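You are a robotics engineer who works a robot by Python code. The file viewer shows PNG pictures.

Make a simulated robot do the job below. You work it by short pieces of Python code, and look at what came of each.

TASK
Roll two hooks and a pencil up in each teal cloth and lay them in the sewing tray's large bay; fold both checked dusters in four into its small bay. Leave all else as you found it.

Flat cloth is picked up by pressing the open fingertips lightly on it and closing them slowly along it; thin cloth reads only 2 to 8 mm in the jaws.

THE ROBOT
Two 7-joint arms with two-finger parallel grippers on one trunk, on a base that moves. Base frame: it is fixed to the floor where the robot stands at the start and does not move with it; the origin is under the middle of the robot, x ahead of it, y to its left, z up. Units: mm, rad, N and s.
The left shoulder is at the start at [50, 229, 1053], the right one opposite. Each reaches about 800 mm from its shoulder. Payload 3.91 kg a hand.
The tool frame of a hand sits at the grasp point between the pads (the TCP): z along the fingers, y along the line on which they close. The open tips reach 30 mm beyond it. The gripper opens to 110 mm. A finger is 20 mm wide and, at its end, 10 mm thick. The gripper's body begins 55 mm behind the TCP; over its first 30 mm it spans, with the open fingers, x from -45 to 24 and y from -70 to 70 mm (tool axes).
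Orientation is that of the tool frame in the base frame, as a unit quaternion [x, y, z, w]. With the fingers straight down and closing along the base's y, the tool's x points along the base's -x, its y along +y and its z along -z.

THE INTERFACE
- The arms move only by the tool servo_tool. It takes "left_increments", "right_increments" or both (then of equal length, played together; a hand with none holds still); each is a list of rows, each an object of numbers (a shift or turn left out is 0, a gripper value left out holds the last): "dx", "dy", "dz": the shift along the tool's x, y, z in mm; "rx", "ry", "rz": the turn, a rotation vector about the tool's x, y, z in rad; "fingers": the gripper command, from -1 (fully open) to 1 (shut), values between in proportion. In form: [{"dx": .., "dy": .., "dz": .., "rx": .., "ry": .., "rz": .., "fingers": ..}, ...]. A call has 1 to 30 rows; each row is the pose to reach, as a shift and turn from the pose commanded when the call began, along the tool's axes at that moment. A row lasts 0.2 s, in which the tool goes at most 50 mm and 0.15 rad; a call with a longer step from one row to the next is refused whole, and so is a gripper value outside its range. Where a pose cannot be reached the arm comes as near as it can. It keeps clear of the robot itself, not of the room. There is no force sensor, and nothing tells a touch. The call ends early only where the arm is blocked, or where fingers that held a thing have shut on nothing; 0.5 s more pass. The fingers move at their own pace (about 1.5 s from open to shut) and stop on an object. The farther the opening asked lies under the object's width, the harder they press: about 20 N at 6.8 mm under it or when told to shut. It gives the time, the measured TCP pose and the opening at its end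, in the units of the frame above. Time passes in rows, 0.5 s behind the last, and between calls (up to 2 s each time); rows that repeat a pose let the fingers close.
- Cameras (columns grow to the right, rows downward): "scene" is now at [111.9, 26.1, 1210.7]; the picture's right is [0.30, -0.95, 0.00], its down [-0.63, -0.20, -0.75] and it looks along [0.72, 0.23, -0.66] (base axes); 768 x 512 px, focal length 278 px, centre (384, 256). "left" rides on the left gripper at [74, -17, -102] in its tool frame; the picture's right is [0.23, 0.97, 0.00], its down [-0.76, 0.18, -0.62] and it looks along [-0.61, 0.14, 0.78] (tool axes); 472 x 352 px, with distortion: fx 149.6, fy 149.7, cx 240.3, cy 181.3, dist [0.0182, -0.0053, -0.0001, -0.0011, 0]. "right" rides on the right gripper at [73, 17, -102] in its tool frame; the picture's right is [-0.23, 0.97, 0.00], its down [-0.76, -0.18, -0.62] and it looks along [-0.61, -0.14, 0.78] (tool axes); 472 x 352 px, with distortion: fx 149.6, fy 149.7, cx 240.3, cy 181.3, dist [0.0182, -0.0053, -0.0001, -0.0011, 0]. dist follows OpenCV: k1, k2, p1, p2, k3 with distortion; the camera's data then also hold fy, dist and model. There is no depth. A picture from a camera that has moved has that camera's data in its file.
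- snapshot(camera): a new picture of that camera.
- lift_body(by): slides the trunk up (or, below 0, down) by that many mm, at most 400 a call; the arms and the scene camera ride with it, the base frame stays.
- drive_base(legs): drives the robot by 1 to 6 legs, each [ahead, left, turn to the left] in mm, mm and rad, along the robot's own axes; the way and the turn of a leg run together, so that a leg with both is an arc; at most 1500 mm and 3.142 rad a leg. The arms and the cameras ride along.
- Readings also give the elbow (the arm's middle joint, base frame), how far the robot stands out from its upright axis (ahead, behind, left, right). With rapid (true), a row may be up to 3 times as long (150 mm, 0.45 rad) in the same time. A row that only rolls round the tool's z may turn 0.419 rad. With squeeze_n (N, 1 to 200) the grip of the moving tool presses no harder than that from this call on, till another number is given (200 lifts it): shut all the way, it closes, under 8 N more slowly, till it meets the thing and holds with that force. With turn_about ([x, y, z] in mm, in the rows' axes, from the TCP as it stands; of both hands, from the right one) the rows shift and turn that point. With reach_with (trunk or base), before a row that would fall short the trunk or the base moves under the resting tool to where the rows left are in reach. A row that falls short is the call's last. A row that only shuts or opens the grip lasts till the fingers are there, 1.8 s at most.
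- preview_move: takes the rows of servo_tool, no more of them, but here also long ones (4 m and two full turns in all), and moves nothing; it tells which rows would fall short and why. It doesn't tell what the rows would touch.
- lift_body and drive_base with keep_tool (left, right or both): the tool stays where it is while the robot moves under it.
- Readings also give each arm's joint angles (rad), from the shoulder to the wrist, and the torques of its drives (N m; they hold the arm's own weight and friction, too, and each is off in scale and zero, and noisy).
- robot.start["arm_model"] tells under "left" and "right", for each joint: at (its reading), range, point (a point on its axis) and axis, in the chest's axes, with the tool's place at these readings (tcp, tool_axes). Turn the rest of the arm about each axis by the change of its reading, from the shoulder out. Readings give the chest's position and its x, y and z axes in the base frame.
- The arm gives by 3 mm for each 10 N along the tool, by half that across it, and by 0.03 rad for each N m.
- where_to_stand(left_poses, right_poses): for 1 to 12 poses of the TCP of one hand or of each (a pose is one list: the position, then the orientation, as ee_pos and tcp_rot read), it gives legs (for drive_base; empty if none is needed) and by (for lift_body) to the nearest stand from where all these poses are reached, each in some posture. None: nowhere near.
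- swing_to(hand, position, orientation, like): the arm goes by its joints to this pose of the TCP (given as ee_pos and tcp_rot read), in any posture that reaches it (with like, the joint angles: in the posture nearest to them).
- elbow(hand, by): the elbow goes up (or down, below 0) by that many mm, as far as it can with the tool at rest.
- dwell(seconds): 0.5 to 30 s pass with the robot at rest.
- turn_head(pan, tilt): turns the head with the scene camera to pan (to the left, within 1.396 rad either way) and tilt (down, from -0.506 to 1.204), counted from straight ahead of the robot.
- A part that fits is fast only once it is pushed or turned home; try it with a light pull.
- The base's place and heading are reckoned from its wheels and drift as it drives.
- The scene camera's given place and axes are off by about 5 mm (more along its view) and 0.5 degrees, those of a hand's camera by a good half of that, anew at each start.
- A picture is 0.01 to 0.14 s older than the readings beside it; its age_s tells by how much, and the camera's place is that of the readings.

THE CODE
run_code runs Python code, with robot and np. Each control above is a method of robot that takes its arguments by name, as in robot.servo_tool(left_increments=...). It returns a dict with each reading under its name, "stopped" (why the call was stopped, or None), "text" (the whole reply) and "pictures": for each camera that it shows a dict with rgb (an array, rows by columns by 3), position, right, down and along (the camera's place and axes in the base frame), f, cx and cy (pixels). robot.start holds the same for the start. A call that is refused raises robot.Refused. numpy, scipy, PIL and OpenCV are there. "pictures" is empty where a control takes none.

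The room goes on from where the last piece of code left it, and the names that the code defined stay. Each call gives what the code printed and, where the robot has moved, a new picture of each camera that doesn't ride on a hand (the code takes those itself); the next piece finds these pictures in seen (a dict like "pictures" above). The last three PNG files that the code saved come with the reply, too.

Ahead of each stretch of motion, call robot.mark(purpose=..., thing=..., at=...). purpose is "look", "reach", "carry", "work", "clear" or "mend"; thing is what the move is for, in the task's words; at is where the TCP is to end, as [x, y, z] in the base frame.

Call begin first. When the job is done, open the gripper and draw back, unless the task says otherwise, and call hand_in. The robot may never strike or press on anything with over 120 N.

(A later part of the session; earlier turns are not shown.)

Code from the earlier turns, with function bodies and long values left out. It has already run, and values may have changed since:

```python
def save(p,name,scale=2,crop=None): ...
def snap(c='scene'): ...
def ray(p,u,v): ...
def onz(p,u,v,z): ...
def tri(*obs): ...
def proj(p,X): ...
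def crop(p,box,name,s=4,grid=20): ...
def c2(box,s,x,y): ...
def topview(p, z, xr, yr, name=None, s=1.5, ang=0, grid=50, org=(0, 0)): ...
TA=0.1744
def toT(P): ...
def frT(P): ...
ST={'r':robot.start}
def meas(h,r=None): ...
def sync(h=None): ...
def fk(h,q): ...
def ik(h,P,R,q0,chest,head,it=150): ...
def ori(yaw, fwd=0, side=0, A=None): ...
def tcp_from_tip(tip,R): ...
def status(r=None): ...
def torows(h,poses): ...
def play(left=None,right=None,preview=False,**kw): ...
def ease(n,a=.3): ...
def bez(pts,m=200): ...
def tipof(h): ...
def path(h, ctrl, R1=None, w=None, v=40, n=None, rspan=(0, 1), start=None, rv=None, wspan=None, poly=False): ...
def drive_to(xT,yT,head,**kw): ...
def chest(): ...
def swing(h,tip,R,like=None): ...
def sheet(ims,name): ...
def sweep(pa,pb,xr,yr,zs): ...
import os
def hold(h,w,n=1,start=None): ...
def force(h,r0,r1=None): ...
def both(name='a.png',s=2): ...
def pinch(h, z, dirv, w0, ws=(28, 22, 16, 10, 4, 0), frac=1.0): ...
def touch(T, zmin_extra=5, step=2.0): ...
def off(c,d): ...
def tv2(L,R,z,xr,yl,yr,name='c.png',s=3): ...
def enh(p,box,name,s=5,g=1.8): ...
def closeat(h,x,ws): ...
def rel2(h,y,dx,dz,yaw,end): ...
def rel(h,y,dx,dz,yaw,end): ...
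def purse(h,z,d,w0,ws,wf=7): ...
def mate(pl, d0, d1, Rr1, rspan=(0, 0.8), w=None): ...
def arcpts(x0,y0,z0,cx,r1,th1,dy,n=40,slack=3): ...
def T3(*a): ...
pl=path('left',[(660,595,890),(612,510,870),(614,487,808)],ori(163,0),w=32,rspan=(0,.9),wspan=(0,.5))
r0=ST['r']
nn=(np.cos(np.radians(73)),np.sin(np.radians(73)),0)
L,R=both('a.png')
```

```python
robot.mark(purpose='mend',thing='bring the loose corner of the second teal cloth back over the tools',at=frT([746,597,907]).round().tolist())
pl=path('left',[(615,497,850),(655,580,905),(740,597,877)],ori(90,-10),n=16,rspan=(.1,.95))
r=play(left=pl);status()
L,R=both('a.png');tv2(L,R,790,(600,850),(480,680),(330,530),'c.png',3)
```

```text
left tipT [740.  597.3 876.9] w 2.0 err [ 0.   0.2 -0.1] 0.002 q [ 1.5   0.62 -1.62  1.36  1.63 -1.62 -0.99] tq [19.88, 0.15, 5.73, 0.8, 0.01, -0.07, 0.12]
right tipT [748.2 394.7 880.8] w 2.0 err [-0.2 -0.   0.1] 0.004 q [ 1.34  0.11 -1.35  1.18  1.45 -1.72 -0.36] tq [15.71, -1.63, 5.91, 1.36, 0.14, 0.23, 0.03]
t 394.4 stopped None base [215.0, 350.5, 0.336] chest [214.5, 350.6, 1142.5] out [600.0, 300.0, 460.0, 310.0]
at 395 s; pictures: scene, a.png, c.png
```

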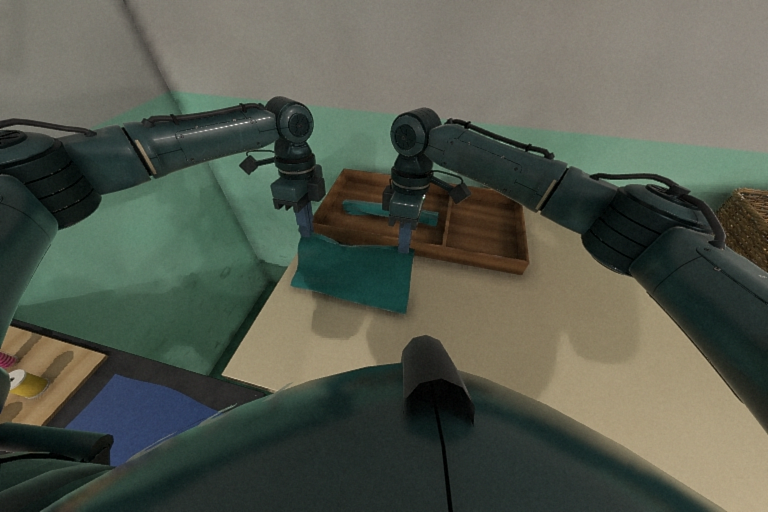

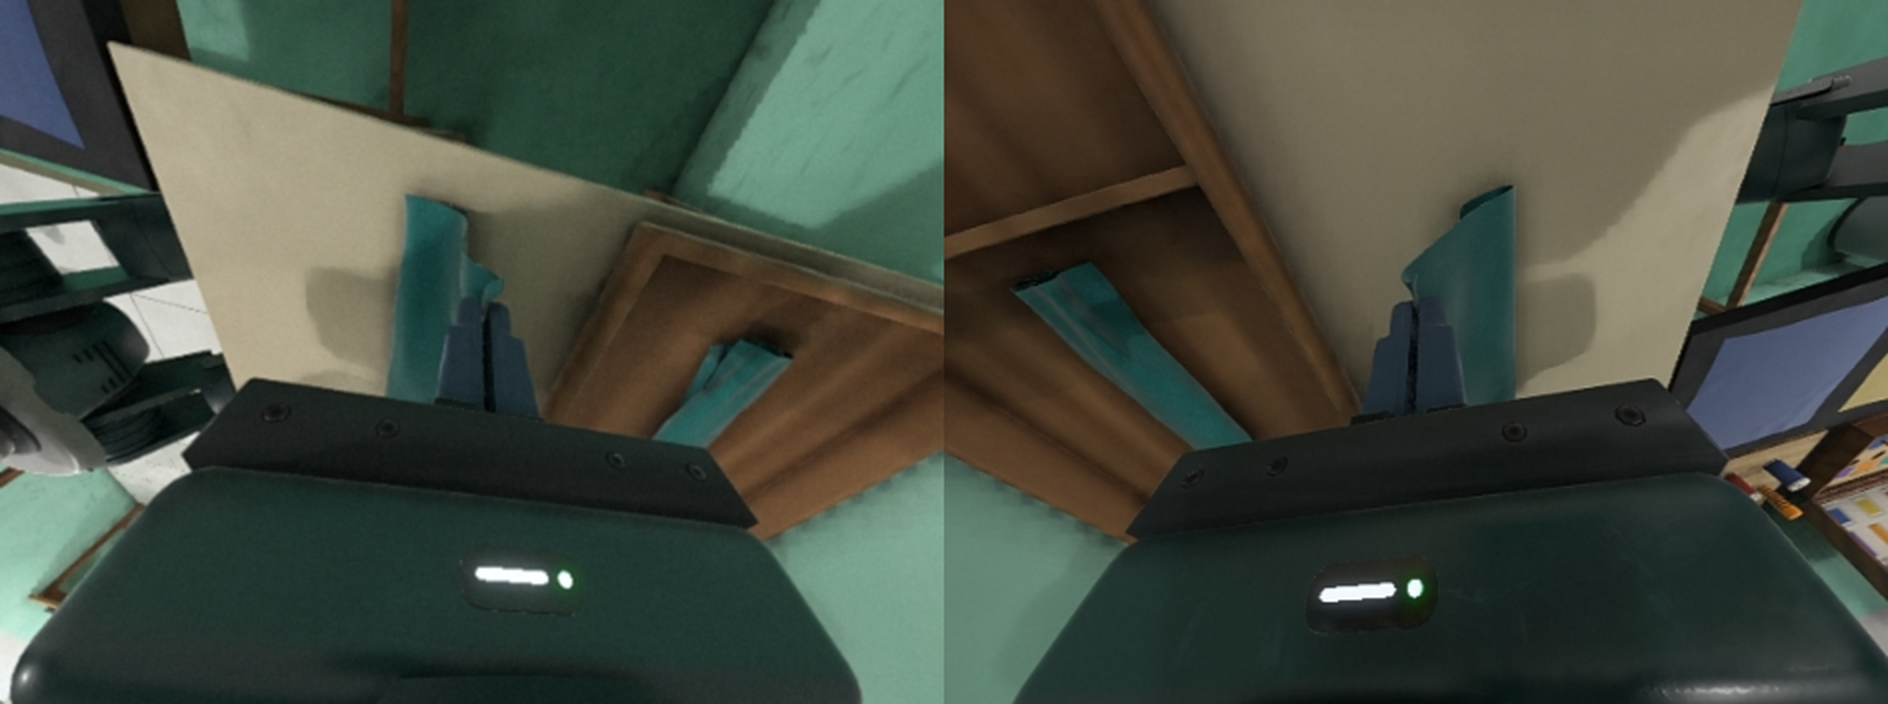

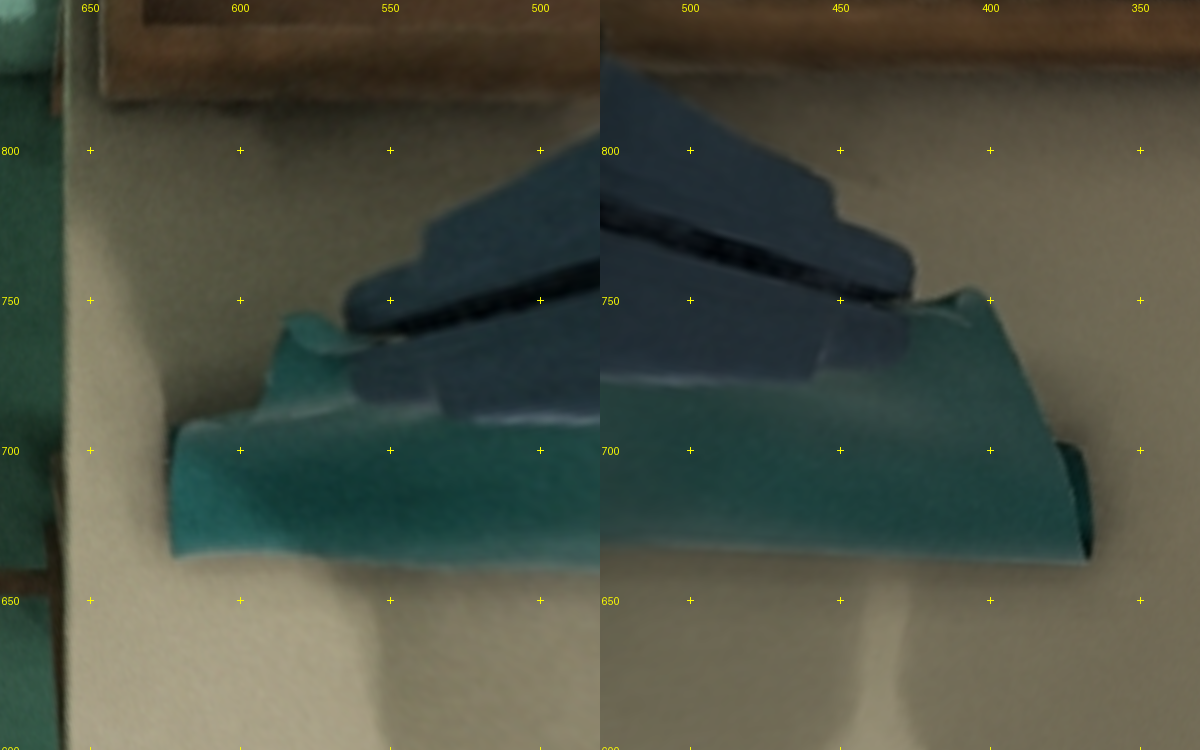

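```python
robot.mark(purpose='work',thing='roll the second teal cloth over the hooks and pencil',at=frT([791,598,817]).round().tolist())
pl=path('left',[(772,598,850),(784,598,820),(786,598,797)],n=7);pr=path('right',[(778,394,852),(788,393,822),(790,393,799)],n=7)
r0=ST['r'];r=play(left=pl,right=pr);status()
L,R=both('a.png');tv2(L,R,788,(620,850),(480,680),(330,530),'c.png',3)
```

```text
left tipT [786.2 598.4 797.2] w 2.0 err [0.2 0.3 0.2] 0.002 q [ 1.36  0.42 -1.63  0.97  1.56 -1.51 -1.18] tq [22.14, 0.21, 4.98, 0.49, -0.03, -0.15, 0.07]
right tipT [789.5 393.2 798.7] w 2.0 err [-0.4  0.4 -0.3] 0.008 q [ 1.25 -0.   -1.4   0.83  1.37 -1.58 -0.6 ] tq [16.23, -2.59, 4.29, 1.25, 0.03, 0.27, 0.04]
t 396.6 stopped None base [215.0, 350.4, 0.336] chest [214.5, 350.5, 1142.5] out [640.0, 300.0, 400.0, 300.0]
at 397 s; pictures: scene, a.png, c.png
```

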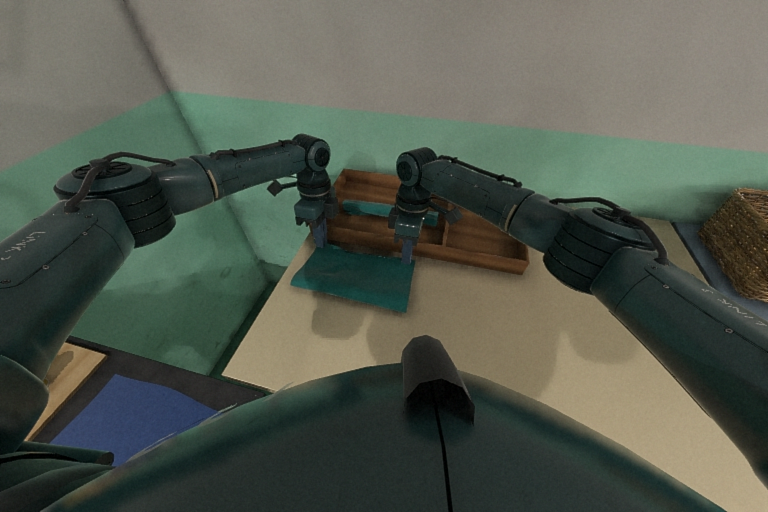

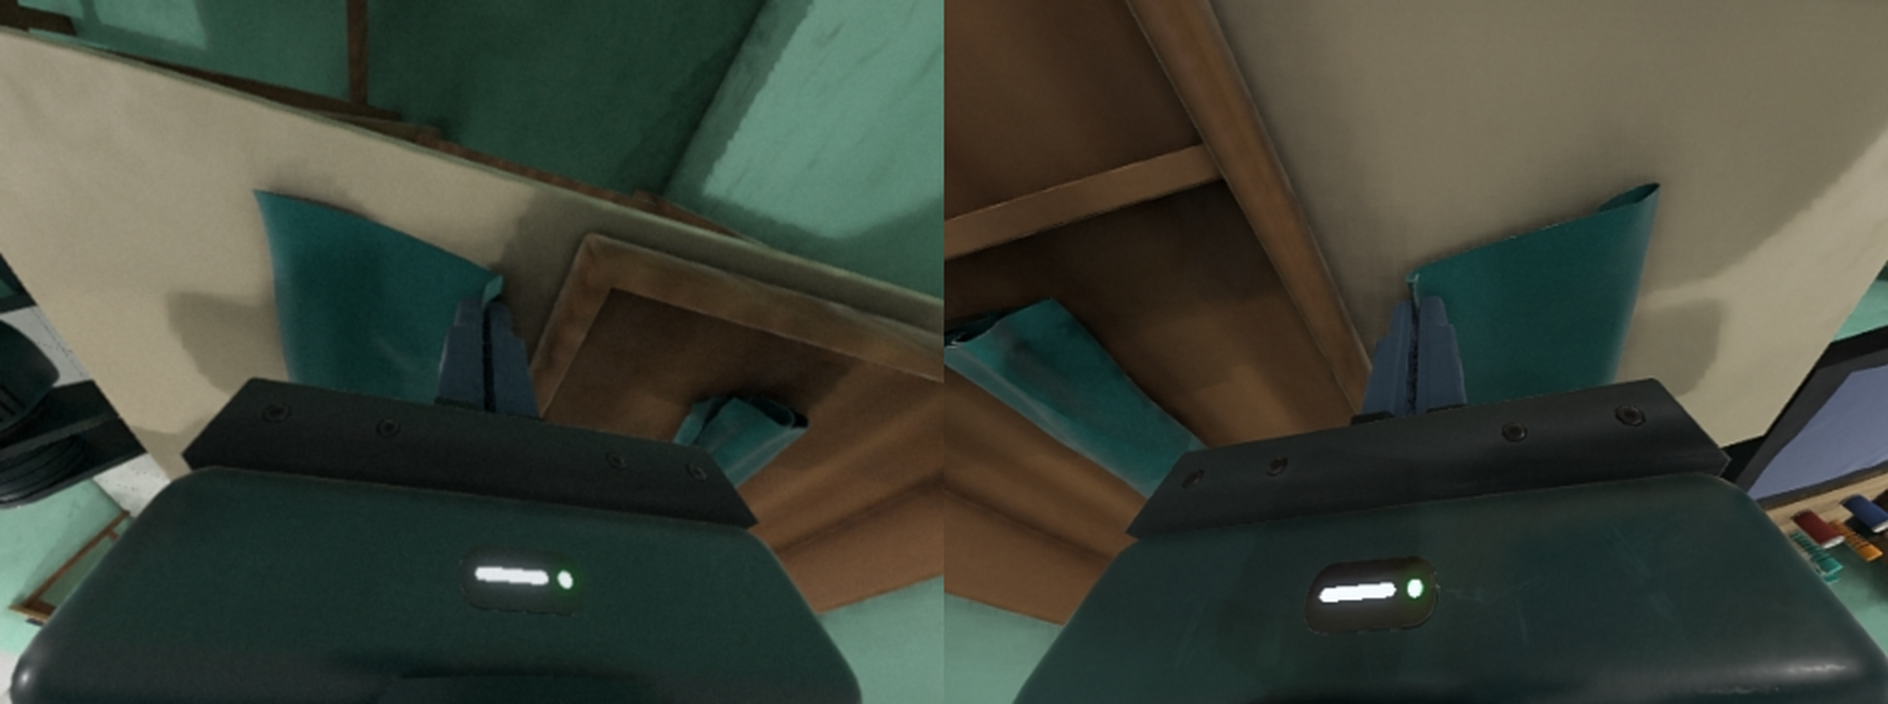

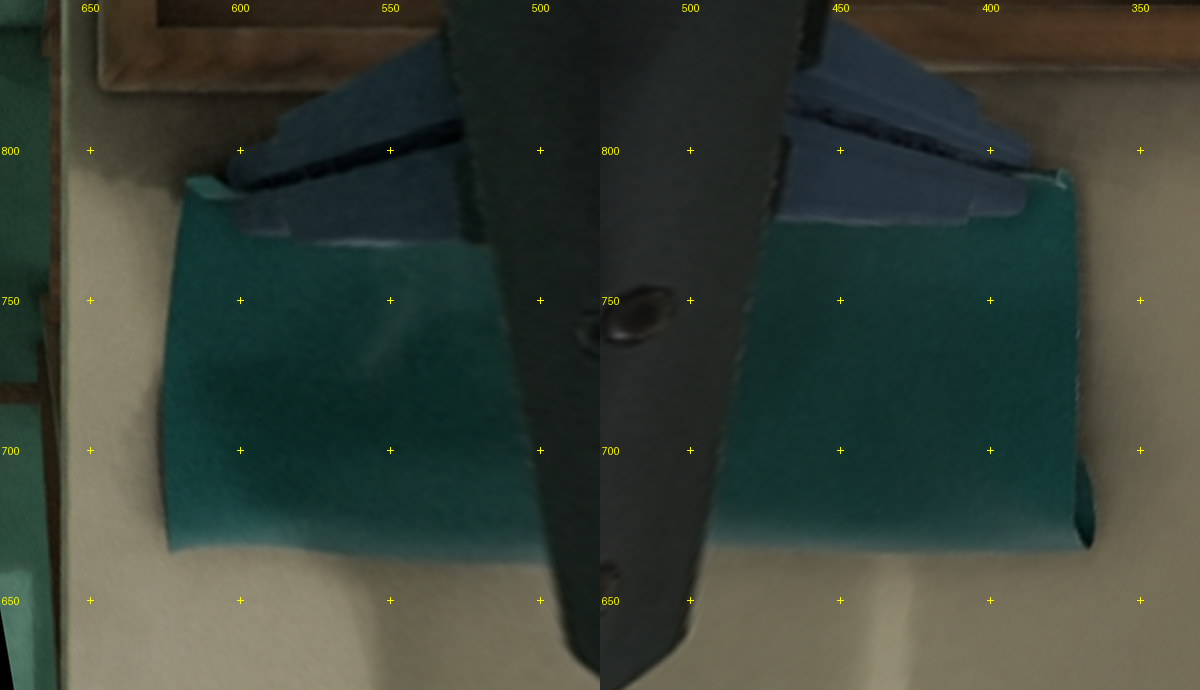

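```python
pl=path('left',[(786,598,787)],n=2);pr=path('right',[(791,393,789)],n=2)
pl+=path('left',[(781,598,788.5)],w=14,n=2,start=pl[-1]);pr+=path('right',[(787,393,790.5)],w=14,n=2,start=pr[-1])
pl+=hold('left',14,1,pl[-1]);pr+=hold('right',14,1,pr[-1])
r=play(left=pl,right=pr)
robot.mark(purpose='reach',thing='both ends of the second roll',at=frT([703,603,850]).round().tolist())
pl=path('left',[(785,598,835),(760,600,850),(715,603,845),(701,603,825)],ori(90,-5),w=35,n=9,wspan=(.4,1));pr=path('right',[(791,393,837),(762,393,852),(713,392,847),(699,392,827)],ori(-90,-5),w=35,n=9,wspan=(.4,1))
r=play(left=pl,right=pr);status()
L,R=both('a.png');tv2(L,R,788,(620,850),(480,680),(330,530),'c.png',3)
```

```text
left tipT [700.9 602.4 824.9] w 33.2 err [-0.  -0.6 -0.1] 0.004 q [ 1.42  0.77 -1.67  1.61  1.51 -1.44 -0.88] tq [18.03, 0.26, 6.0, 0.47, 0.1, -0.12, 0.04]
right tipT [698.3 392.4 827.8] w 33.5 err [-0.8  0.3  0.8] 0.003 q [ 1.24  0.19 -1.45  1.47  1.33 -1.61 -0.15] tq [14.8, -1.58, 6.3, 1.81, 0.09, 0.3, 0.02]
t 400.0 stopped None base [215.0, 350.4, 0.336] chest [214.5, 350.5, 1142.8] out [540.0, 300.0, 500.0, 330.0]
at 400 s; pictures: scene, a.png, c.png
```

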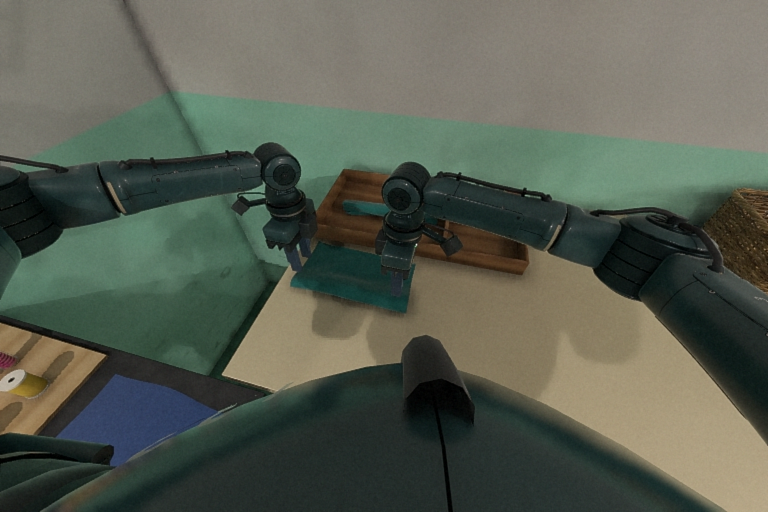

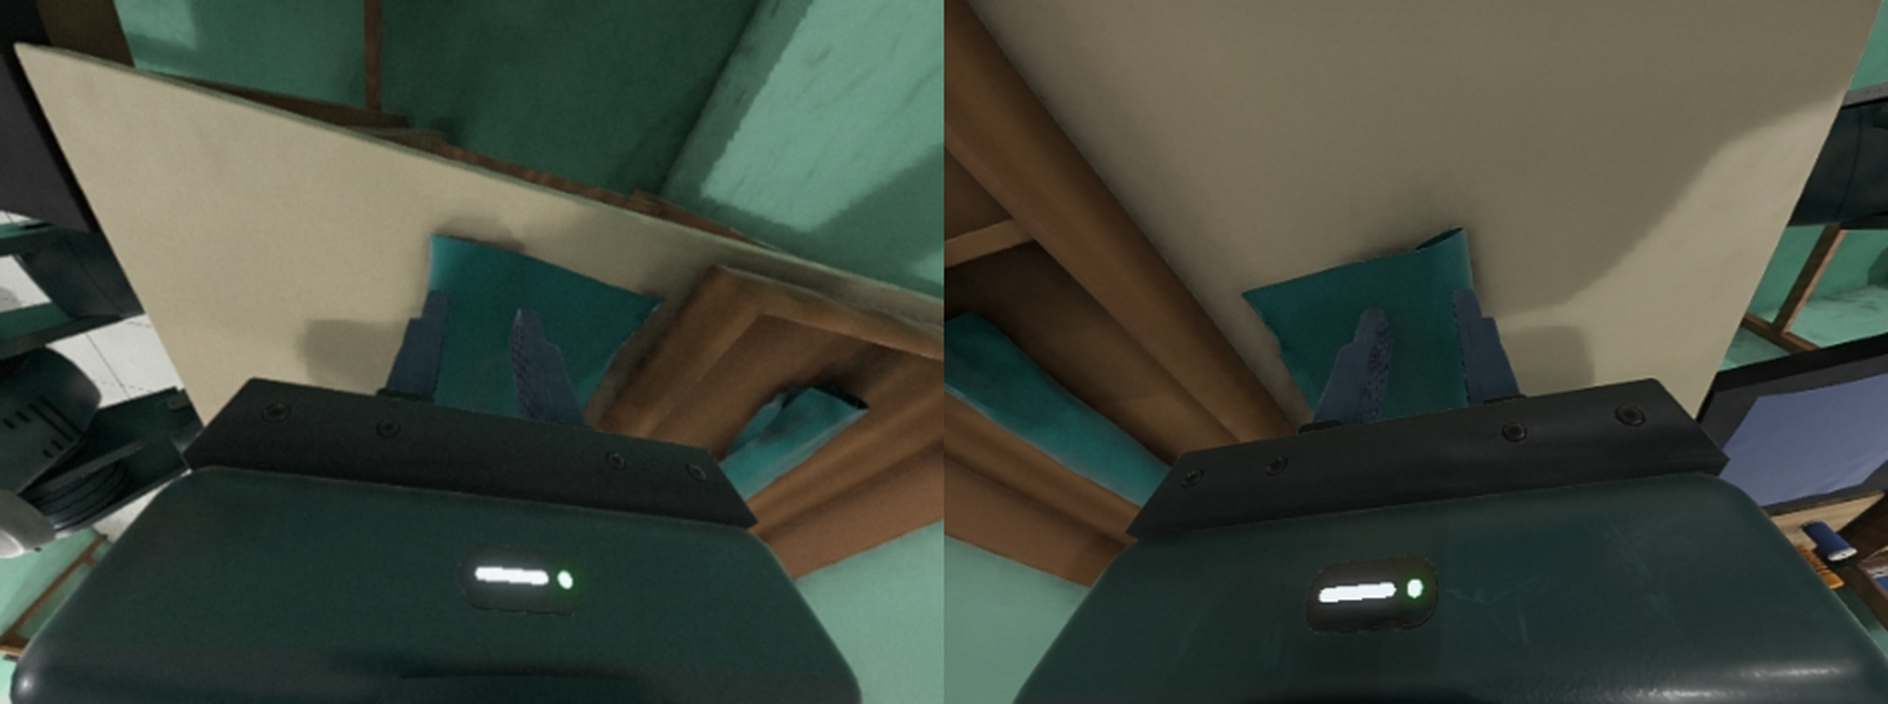

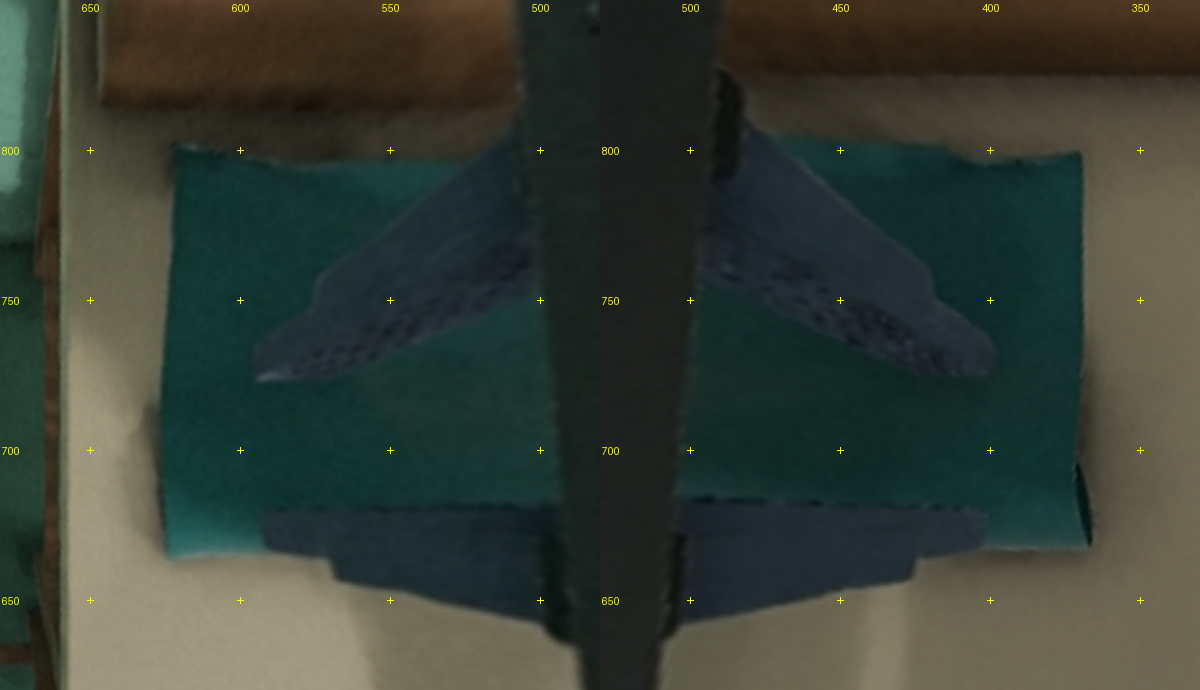

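```python
robot.mark(purpose='reach',thing='both ends of the second roll',at=frT([703,603,810]).round().tolist())
r0=ST['r']
r=play(left=path('left',[(700,603,800),(700,603,779.5)],n=4),right=path('right',[(700,392,802),(700,392,781.5)],n=4));status();print(force('left',r0),force('right',r0))
L,R=both('a.png');enh(L,(180,100,320,210),'l.png',6,2.0);enh(R,(160,100,300,210),'r.png',6,2.0);sheet(['l.png','r.png'],'c.png');os.remove('l.png');os.remove('r.png')
```

```text
left tipT [700.4 602.5 781.7] w 35.2 err [ 0.3 -0.6  2.2] 0.005 q [ 1.34  0.74 -1.68  1.56  1.45 -1.36 -0.89] tq [14.69, 0.45, 4.14, 1.05, -0.13, 0.34, 0.13]
right tipT [700.1 392.8 784.9] w 33.5 err [-0.1  0.7  3.4] 0.009 q [ 1.18  0.18 -1.49  1.41  1.27 -1.53 -0.19] tq [12.22, -1.8, 3.73, 1.8, 0.1, 0.35, 0.07]
t 401.3 stopped None base [215.0, 350.4, 0.336] chest [213.5, 349.8, 1142.9] out [540.0, 300.0, 490.0, 320.0]
[ 1.2 -0.9 -8.2] [-0.8  0.5 -7.6]
at 401 s; pictures: scene, a.png, c.png
```

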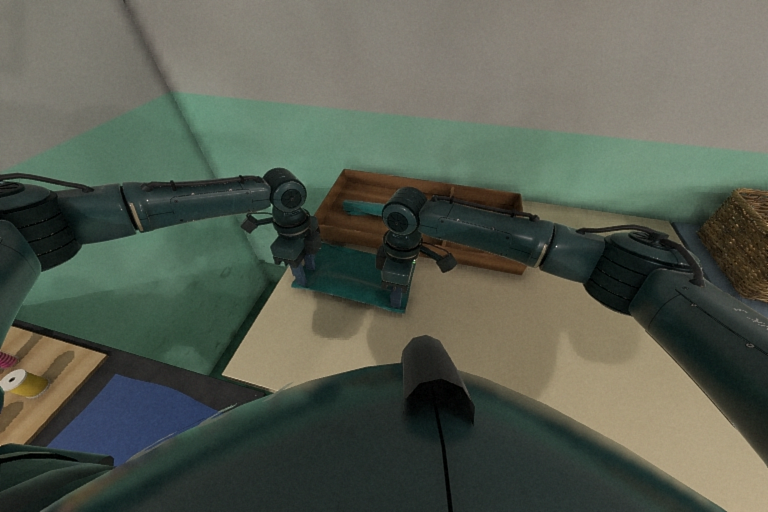

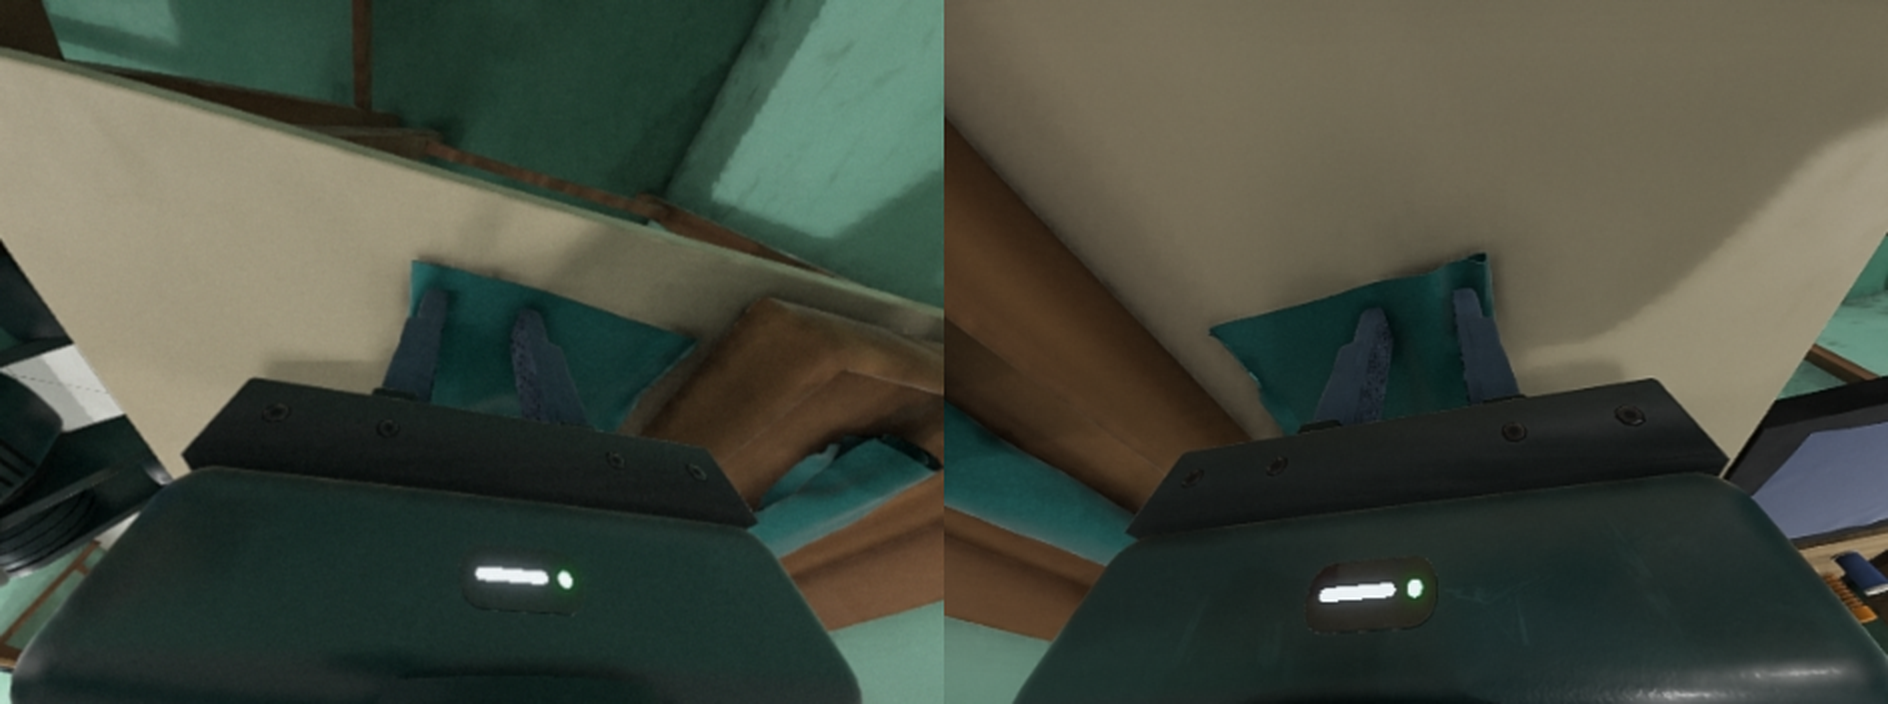

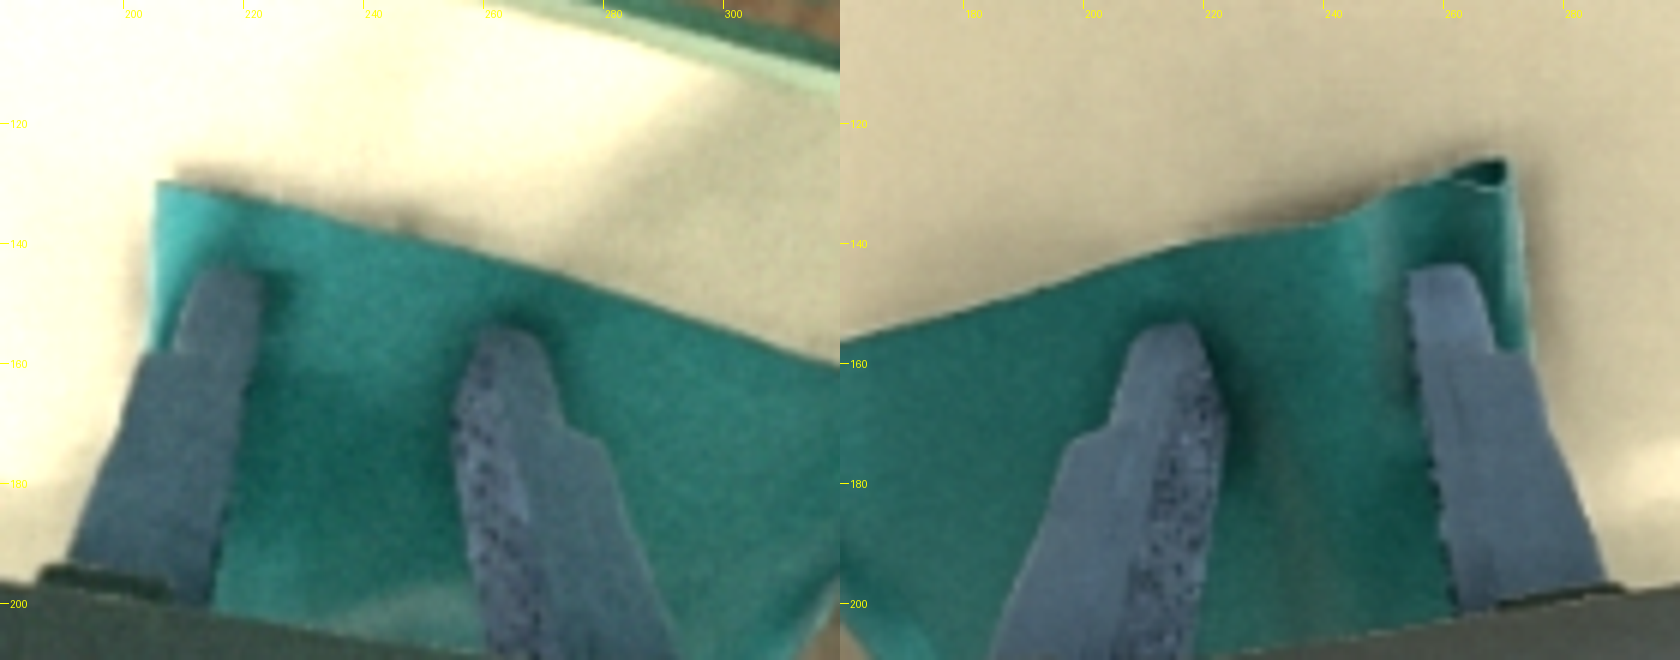

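```python
status()
d=(-np.cos(np.radians(5)),0,np.sin(np.radians(5)))
r=play(left=purse('left',779.8,d,35,(28,22,16,10,0,0)),right=purse('right',782,d,34,(28,22,16,10,0,0)),squeeze_n=10);status()
L,R=both('a.png');enh(L,(180,100,320,210),'l.png',6,2.0);enh(R,(160,100,300,210),'r.png',6,2.0);sheet(['l.png','r.png'],'c.png');os.remove('l.png');os.remove('r.png')
```

```text
left tipT [700.4 602.5 781.7] w 35.2 err [ 0.3 -0.6  2.2] 0.005 q [ 1.34  0.74 -1.68  1.56  1.45 -1.36 -0.89] tq [14.69, 0.45, 4.14, 1.05, -0.13, 0.34, 0.13]
right tipT [700.1 392.8 784.9] w 33.5 err [-0.1  0.7  3.4] 0.009 q [ 1.18  0.18 -1.49  1.41  1.27 -1.53 -0.19] tq [12.22, -1.8, 3.73, 1.8, 0.1, 0.35, 0.07]
t 401.3 stopped None base [215.0, 350.4, 0.336] chest [213.5, 349.8, 1142.9] out [540.0, 300.0, 490.0, 320.0]
left tipT [685.9 603.  781. ] w 7.0 err [-0.2  0.1 -0. ] 0.005 q [ 1.33  0.78 -1.69  1.63  1.44 -1.36 -0.86] tq [15.83, 0.58, 5.53, 1.4, -0.03, -0.1, 0.12]
right tipT [685.7 393.3 785.2] w 4.0 err [-0.8  1.   2. ] 0.008 q [ 1.17  0.18 -1.49  1.46  1.26 -1.54 -0.15] tq [12.45, -0.92, 4.1, 1.56, -0.21, 0.12, 0.12]
t 403.0 stopped None base [215.0, 350.5, 0.336] chest [213.9, 350.3, 1142.7] out [530.0, 300.0, 500.0, 330.0]
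at 403 s; pictures: scene, a.png, c.png
```

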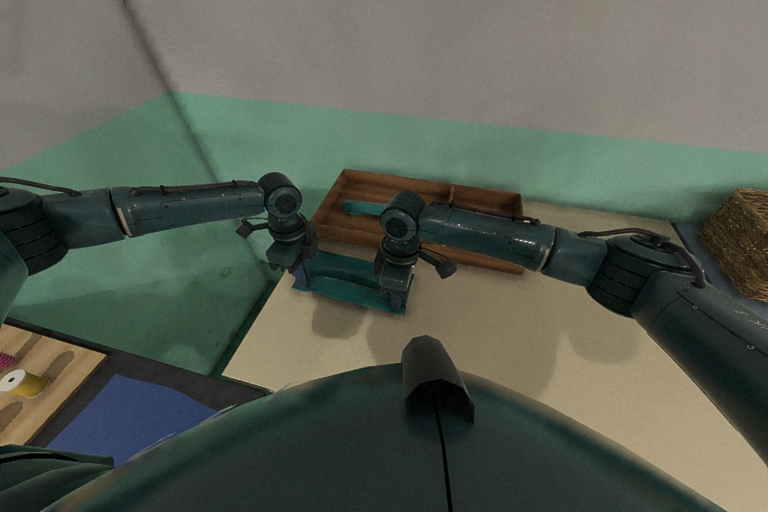

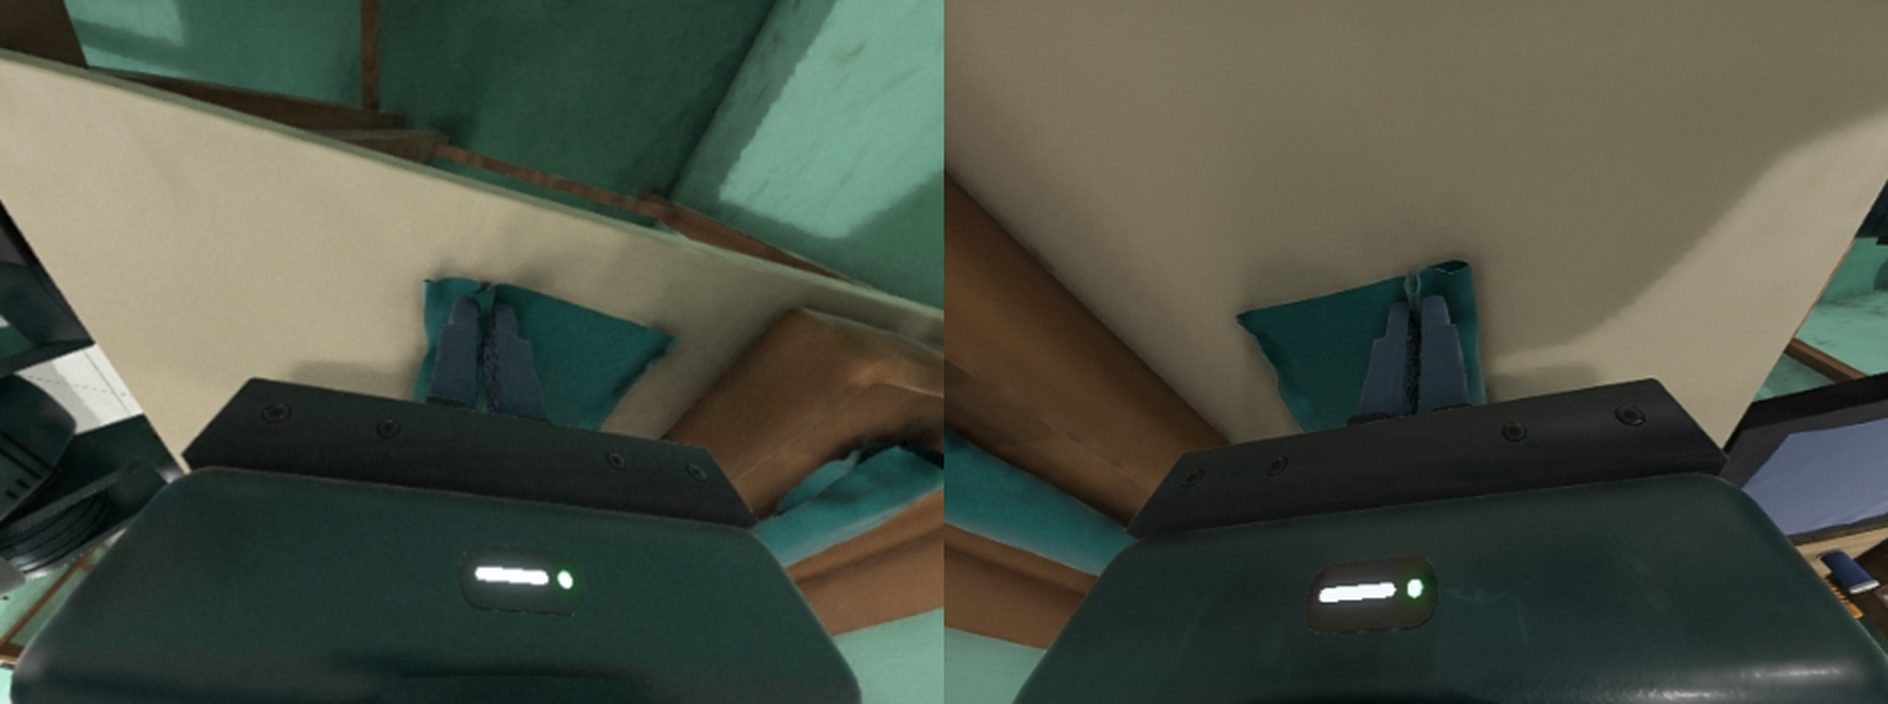

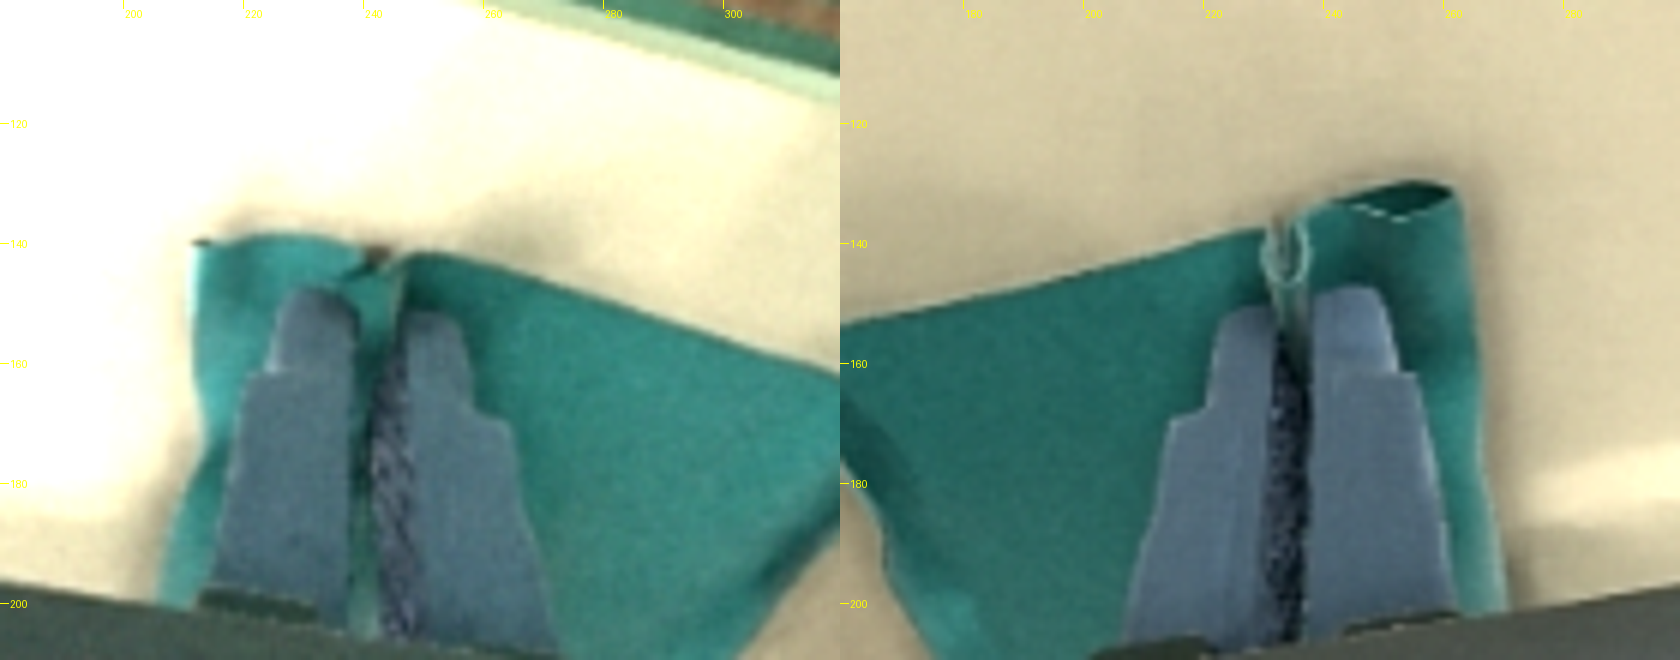

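```python
Rs=[snap('right') for _ in range(6)];R=dict(Rs[0]);R['rgb']=np.mean([a['rgb'] for a in Rs],0)
Ls=[snap('left') for _ in range(6)];L=dict(Ls[0]);L['rgb']=np.mean([a['rgb'] for a in Ls],0)
enh(R,(205,120,275,180),'r.png',13,2.4);enh(L,(205,120,275,180),'l.png',13,2.4);sheet(['l.png','r.png'],'c.png');os.remove('l.png');os.remove('r.png')
S=snap('scene');enh(S,(280,240,430,325),'s.png',9,2.0)
```

```text
at 403 s; pictures: c.png, s.png
```

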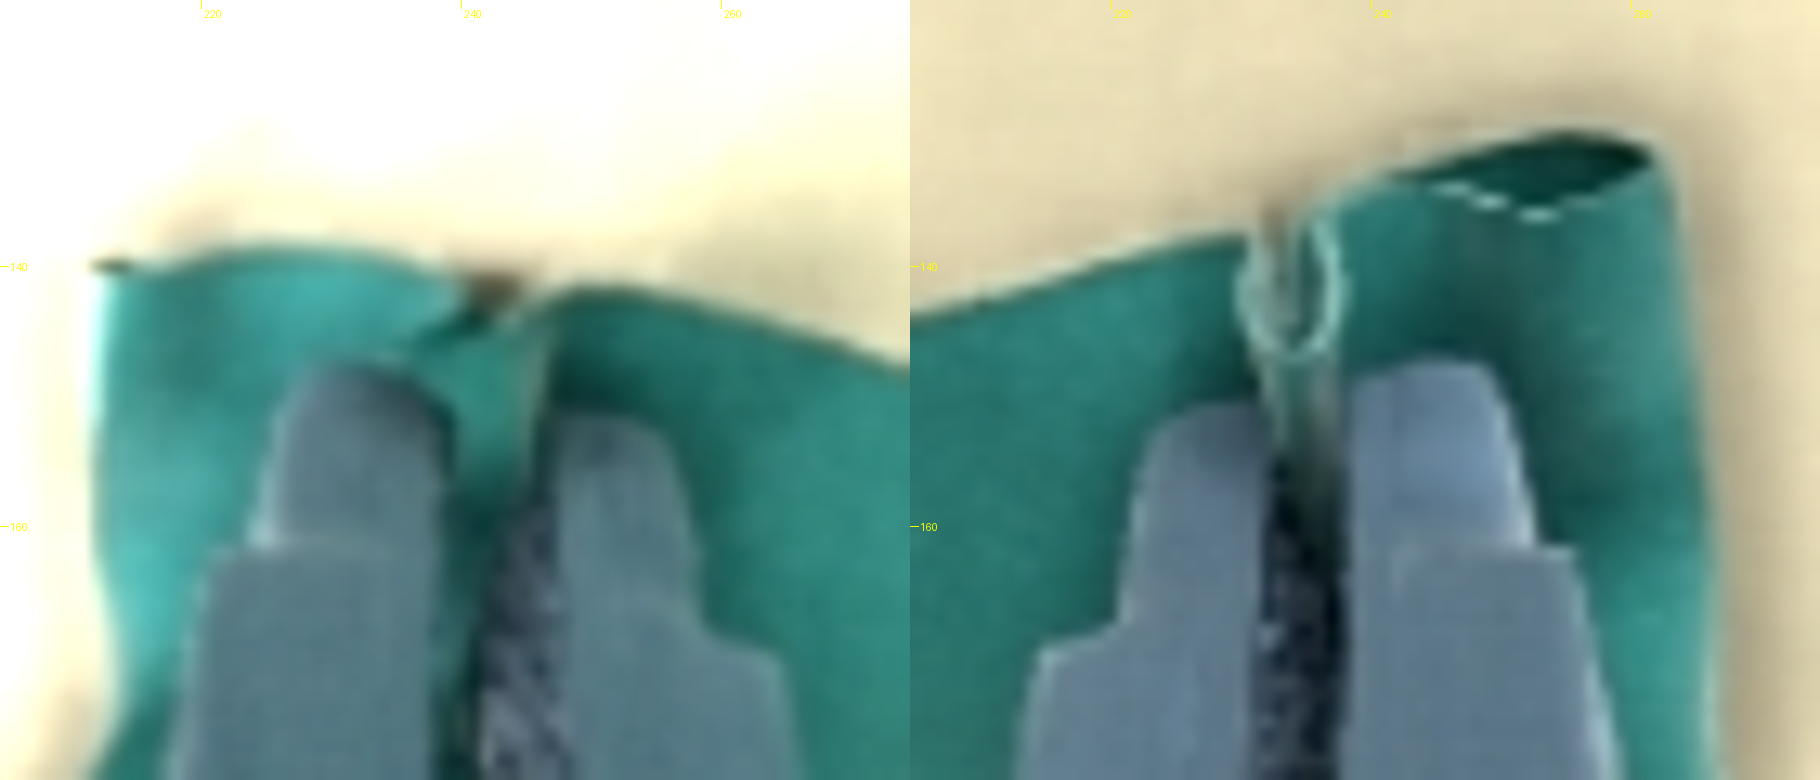

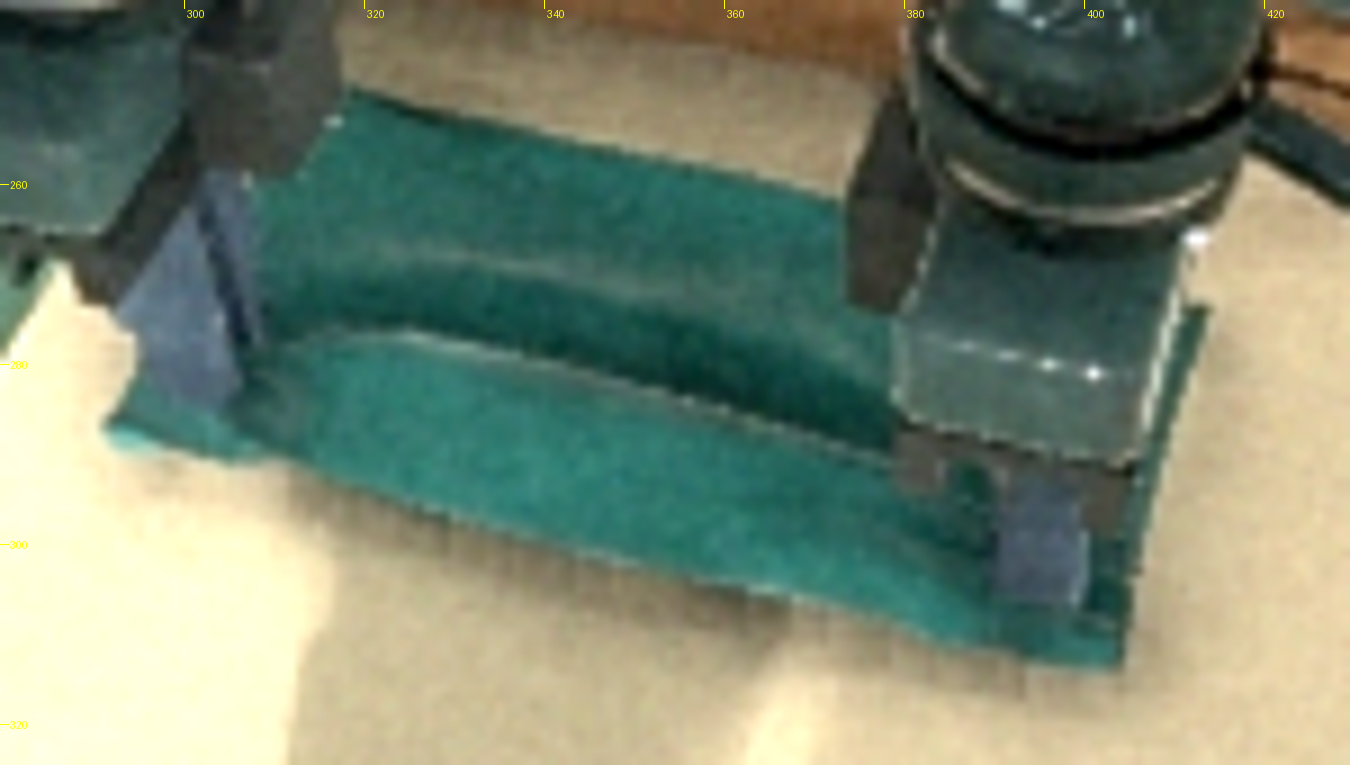

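```python
robot.mark(purpose='carry',thing='second roll to the large bay of the sewing tray',at=frT([850,573,830]).round().tolist())
r=play(left=path('left',[(684,602,806)],n=4),right=path('right',[(684.5,394,808)],n=4));status()
def avg(c,n=4):
    A=[snap(c) for _ in range(n)];p=dict(A[0]);p['rgb']=np.mean([a['rgb'] for a in A],0).astype(np.uint8);return p
def zoom2(box=(170,100,310,210),s=6,g=2.0,name='c.png'):
    L=avg('left');R=avg('right');enh(L,box,'l.png',s,g);enh(R,box,'r.png',s,g);sheet(['l.png','r.png'],name);os.remove('l.png');os.remove('r.png');return L,R
L,R=zoom2()
S=snap('scene');enh(S,(280,240,430,325),'s.png',9,2.0)
```

```text
left tipT [683.5 602.2 805.8] w 6.8 err [-0.5  0.3 -0.2] 0.005 q [ 1.37  0.8  -1.66  1.68  1.46 -1.41 -0.85] tq [17.55, 0.86, 6.13, 1.24, 0.03, -0.16, 0.14]
right tipT [684.2 394.5 808.6] w 3.5 err [-0.3  0.5  0.6] 0.002 q [ 1.2   0.18 -1.46  1.49  1.29 -1.59 -0.12] tq [14.31, -2.34, 6.25, 1.7, 0.13, 0.19, 0.03]
t 404.1 stopped None base [215.0, 350.4, 0.336] chest [214.4, 350.5, 1142.8] out [520.0, 300.0, 500.0, 330.0]
at 404 s; pictures: scene, c.png, s.png
```

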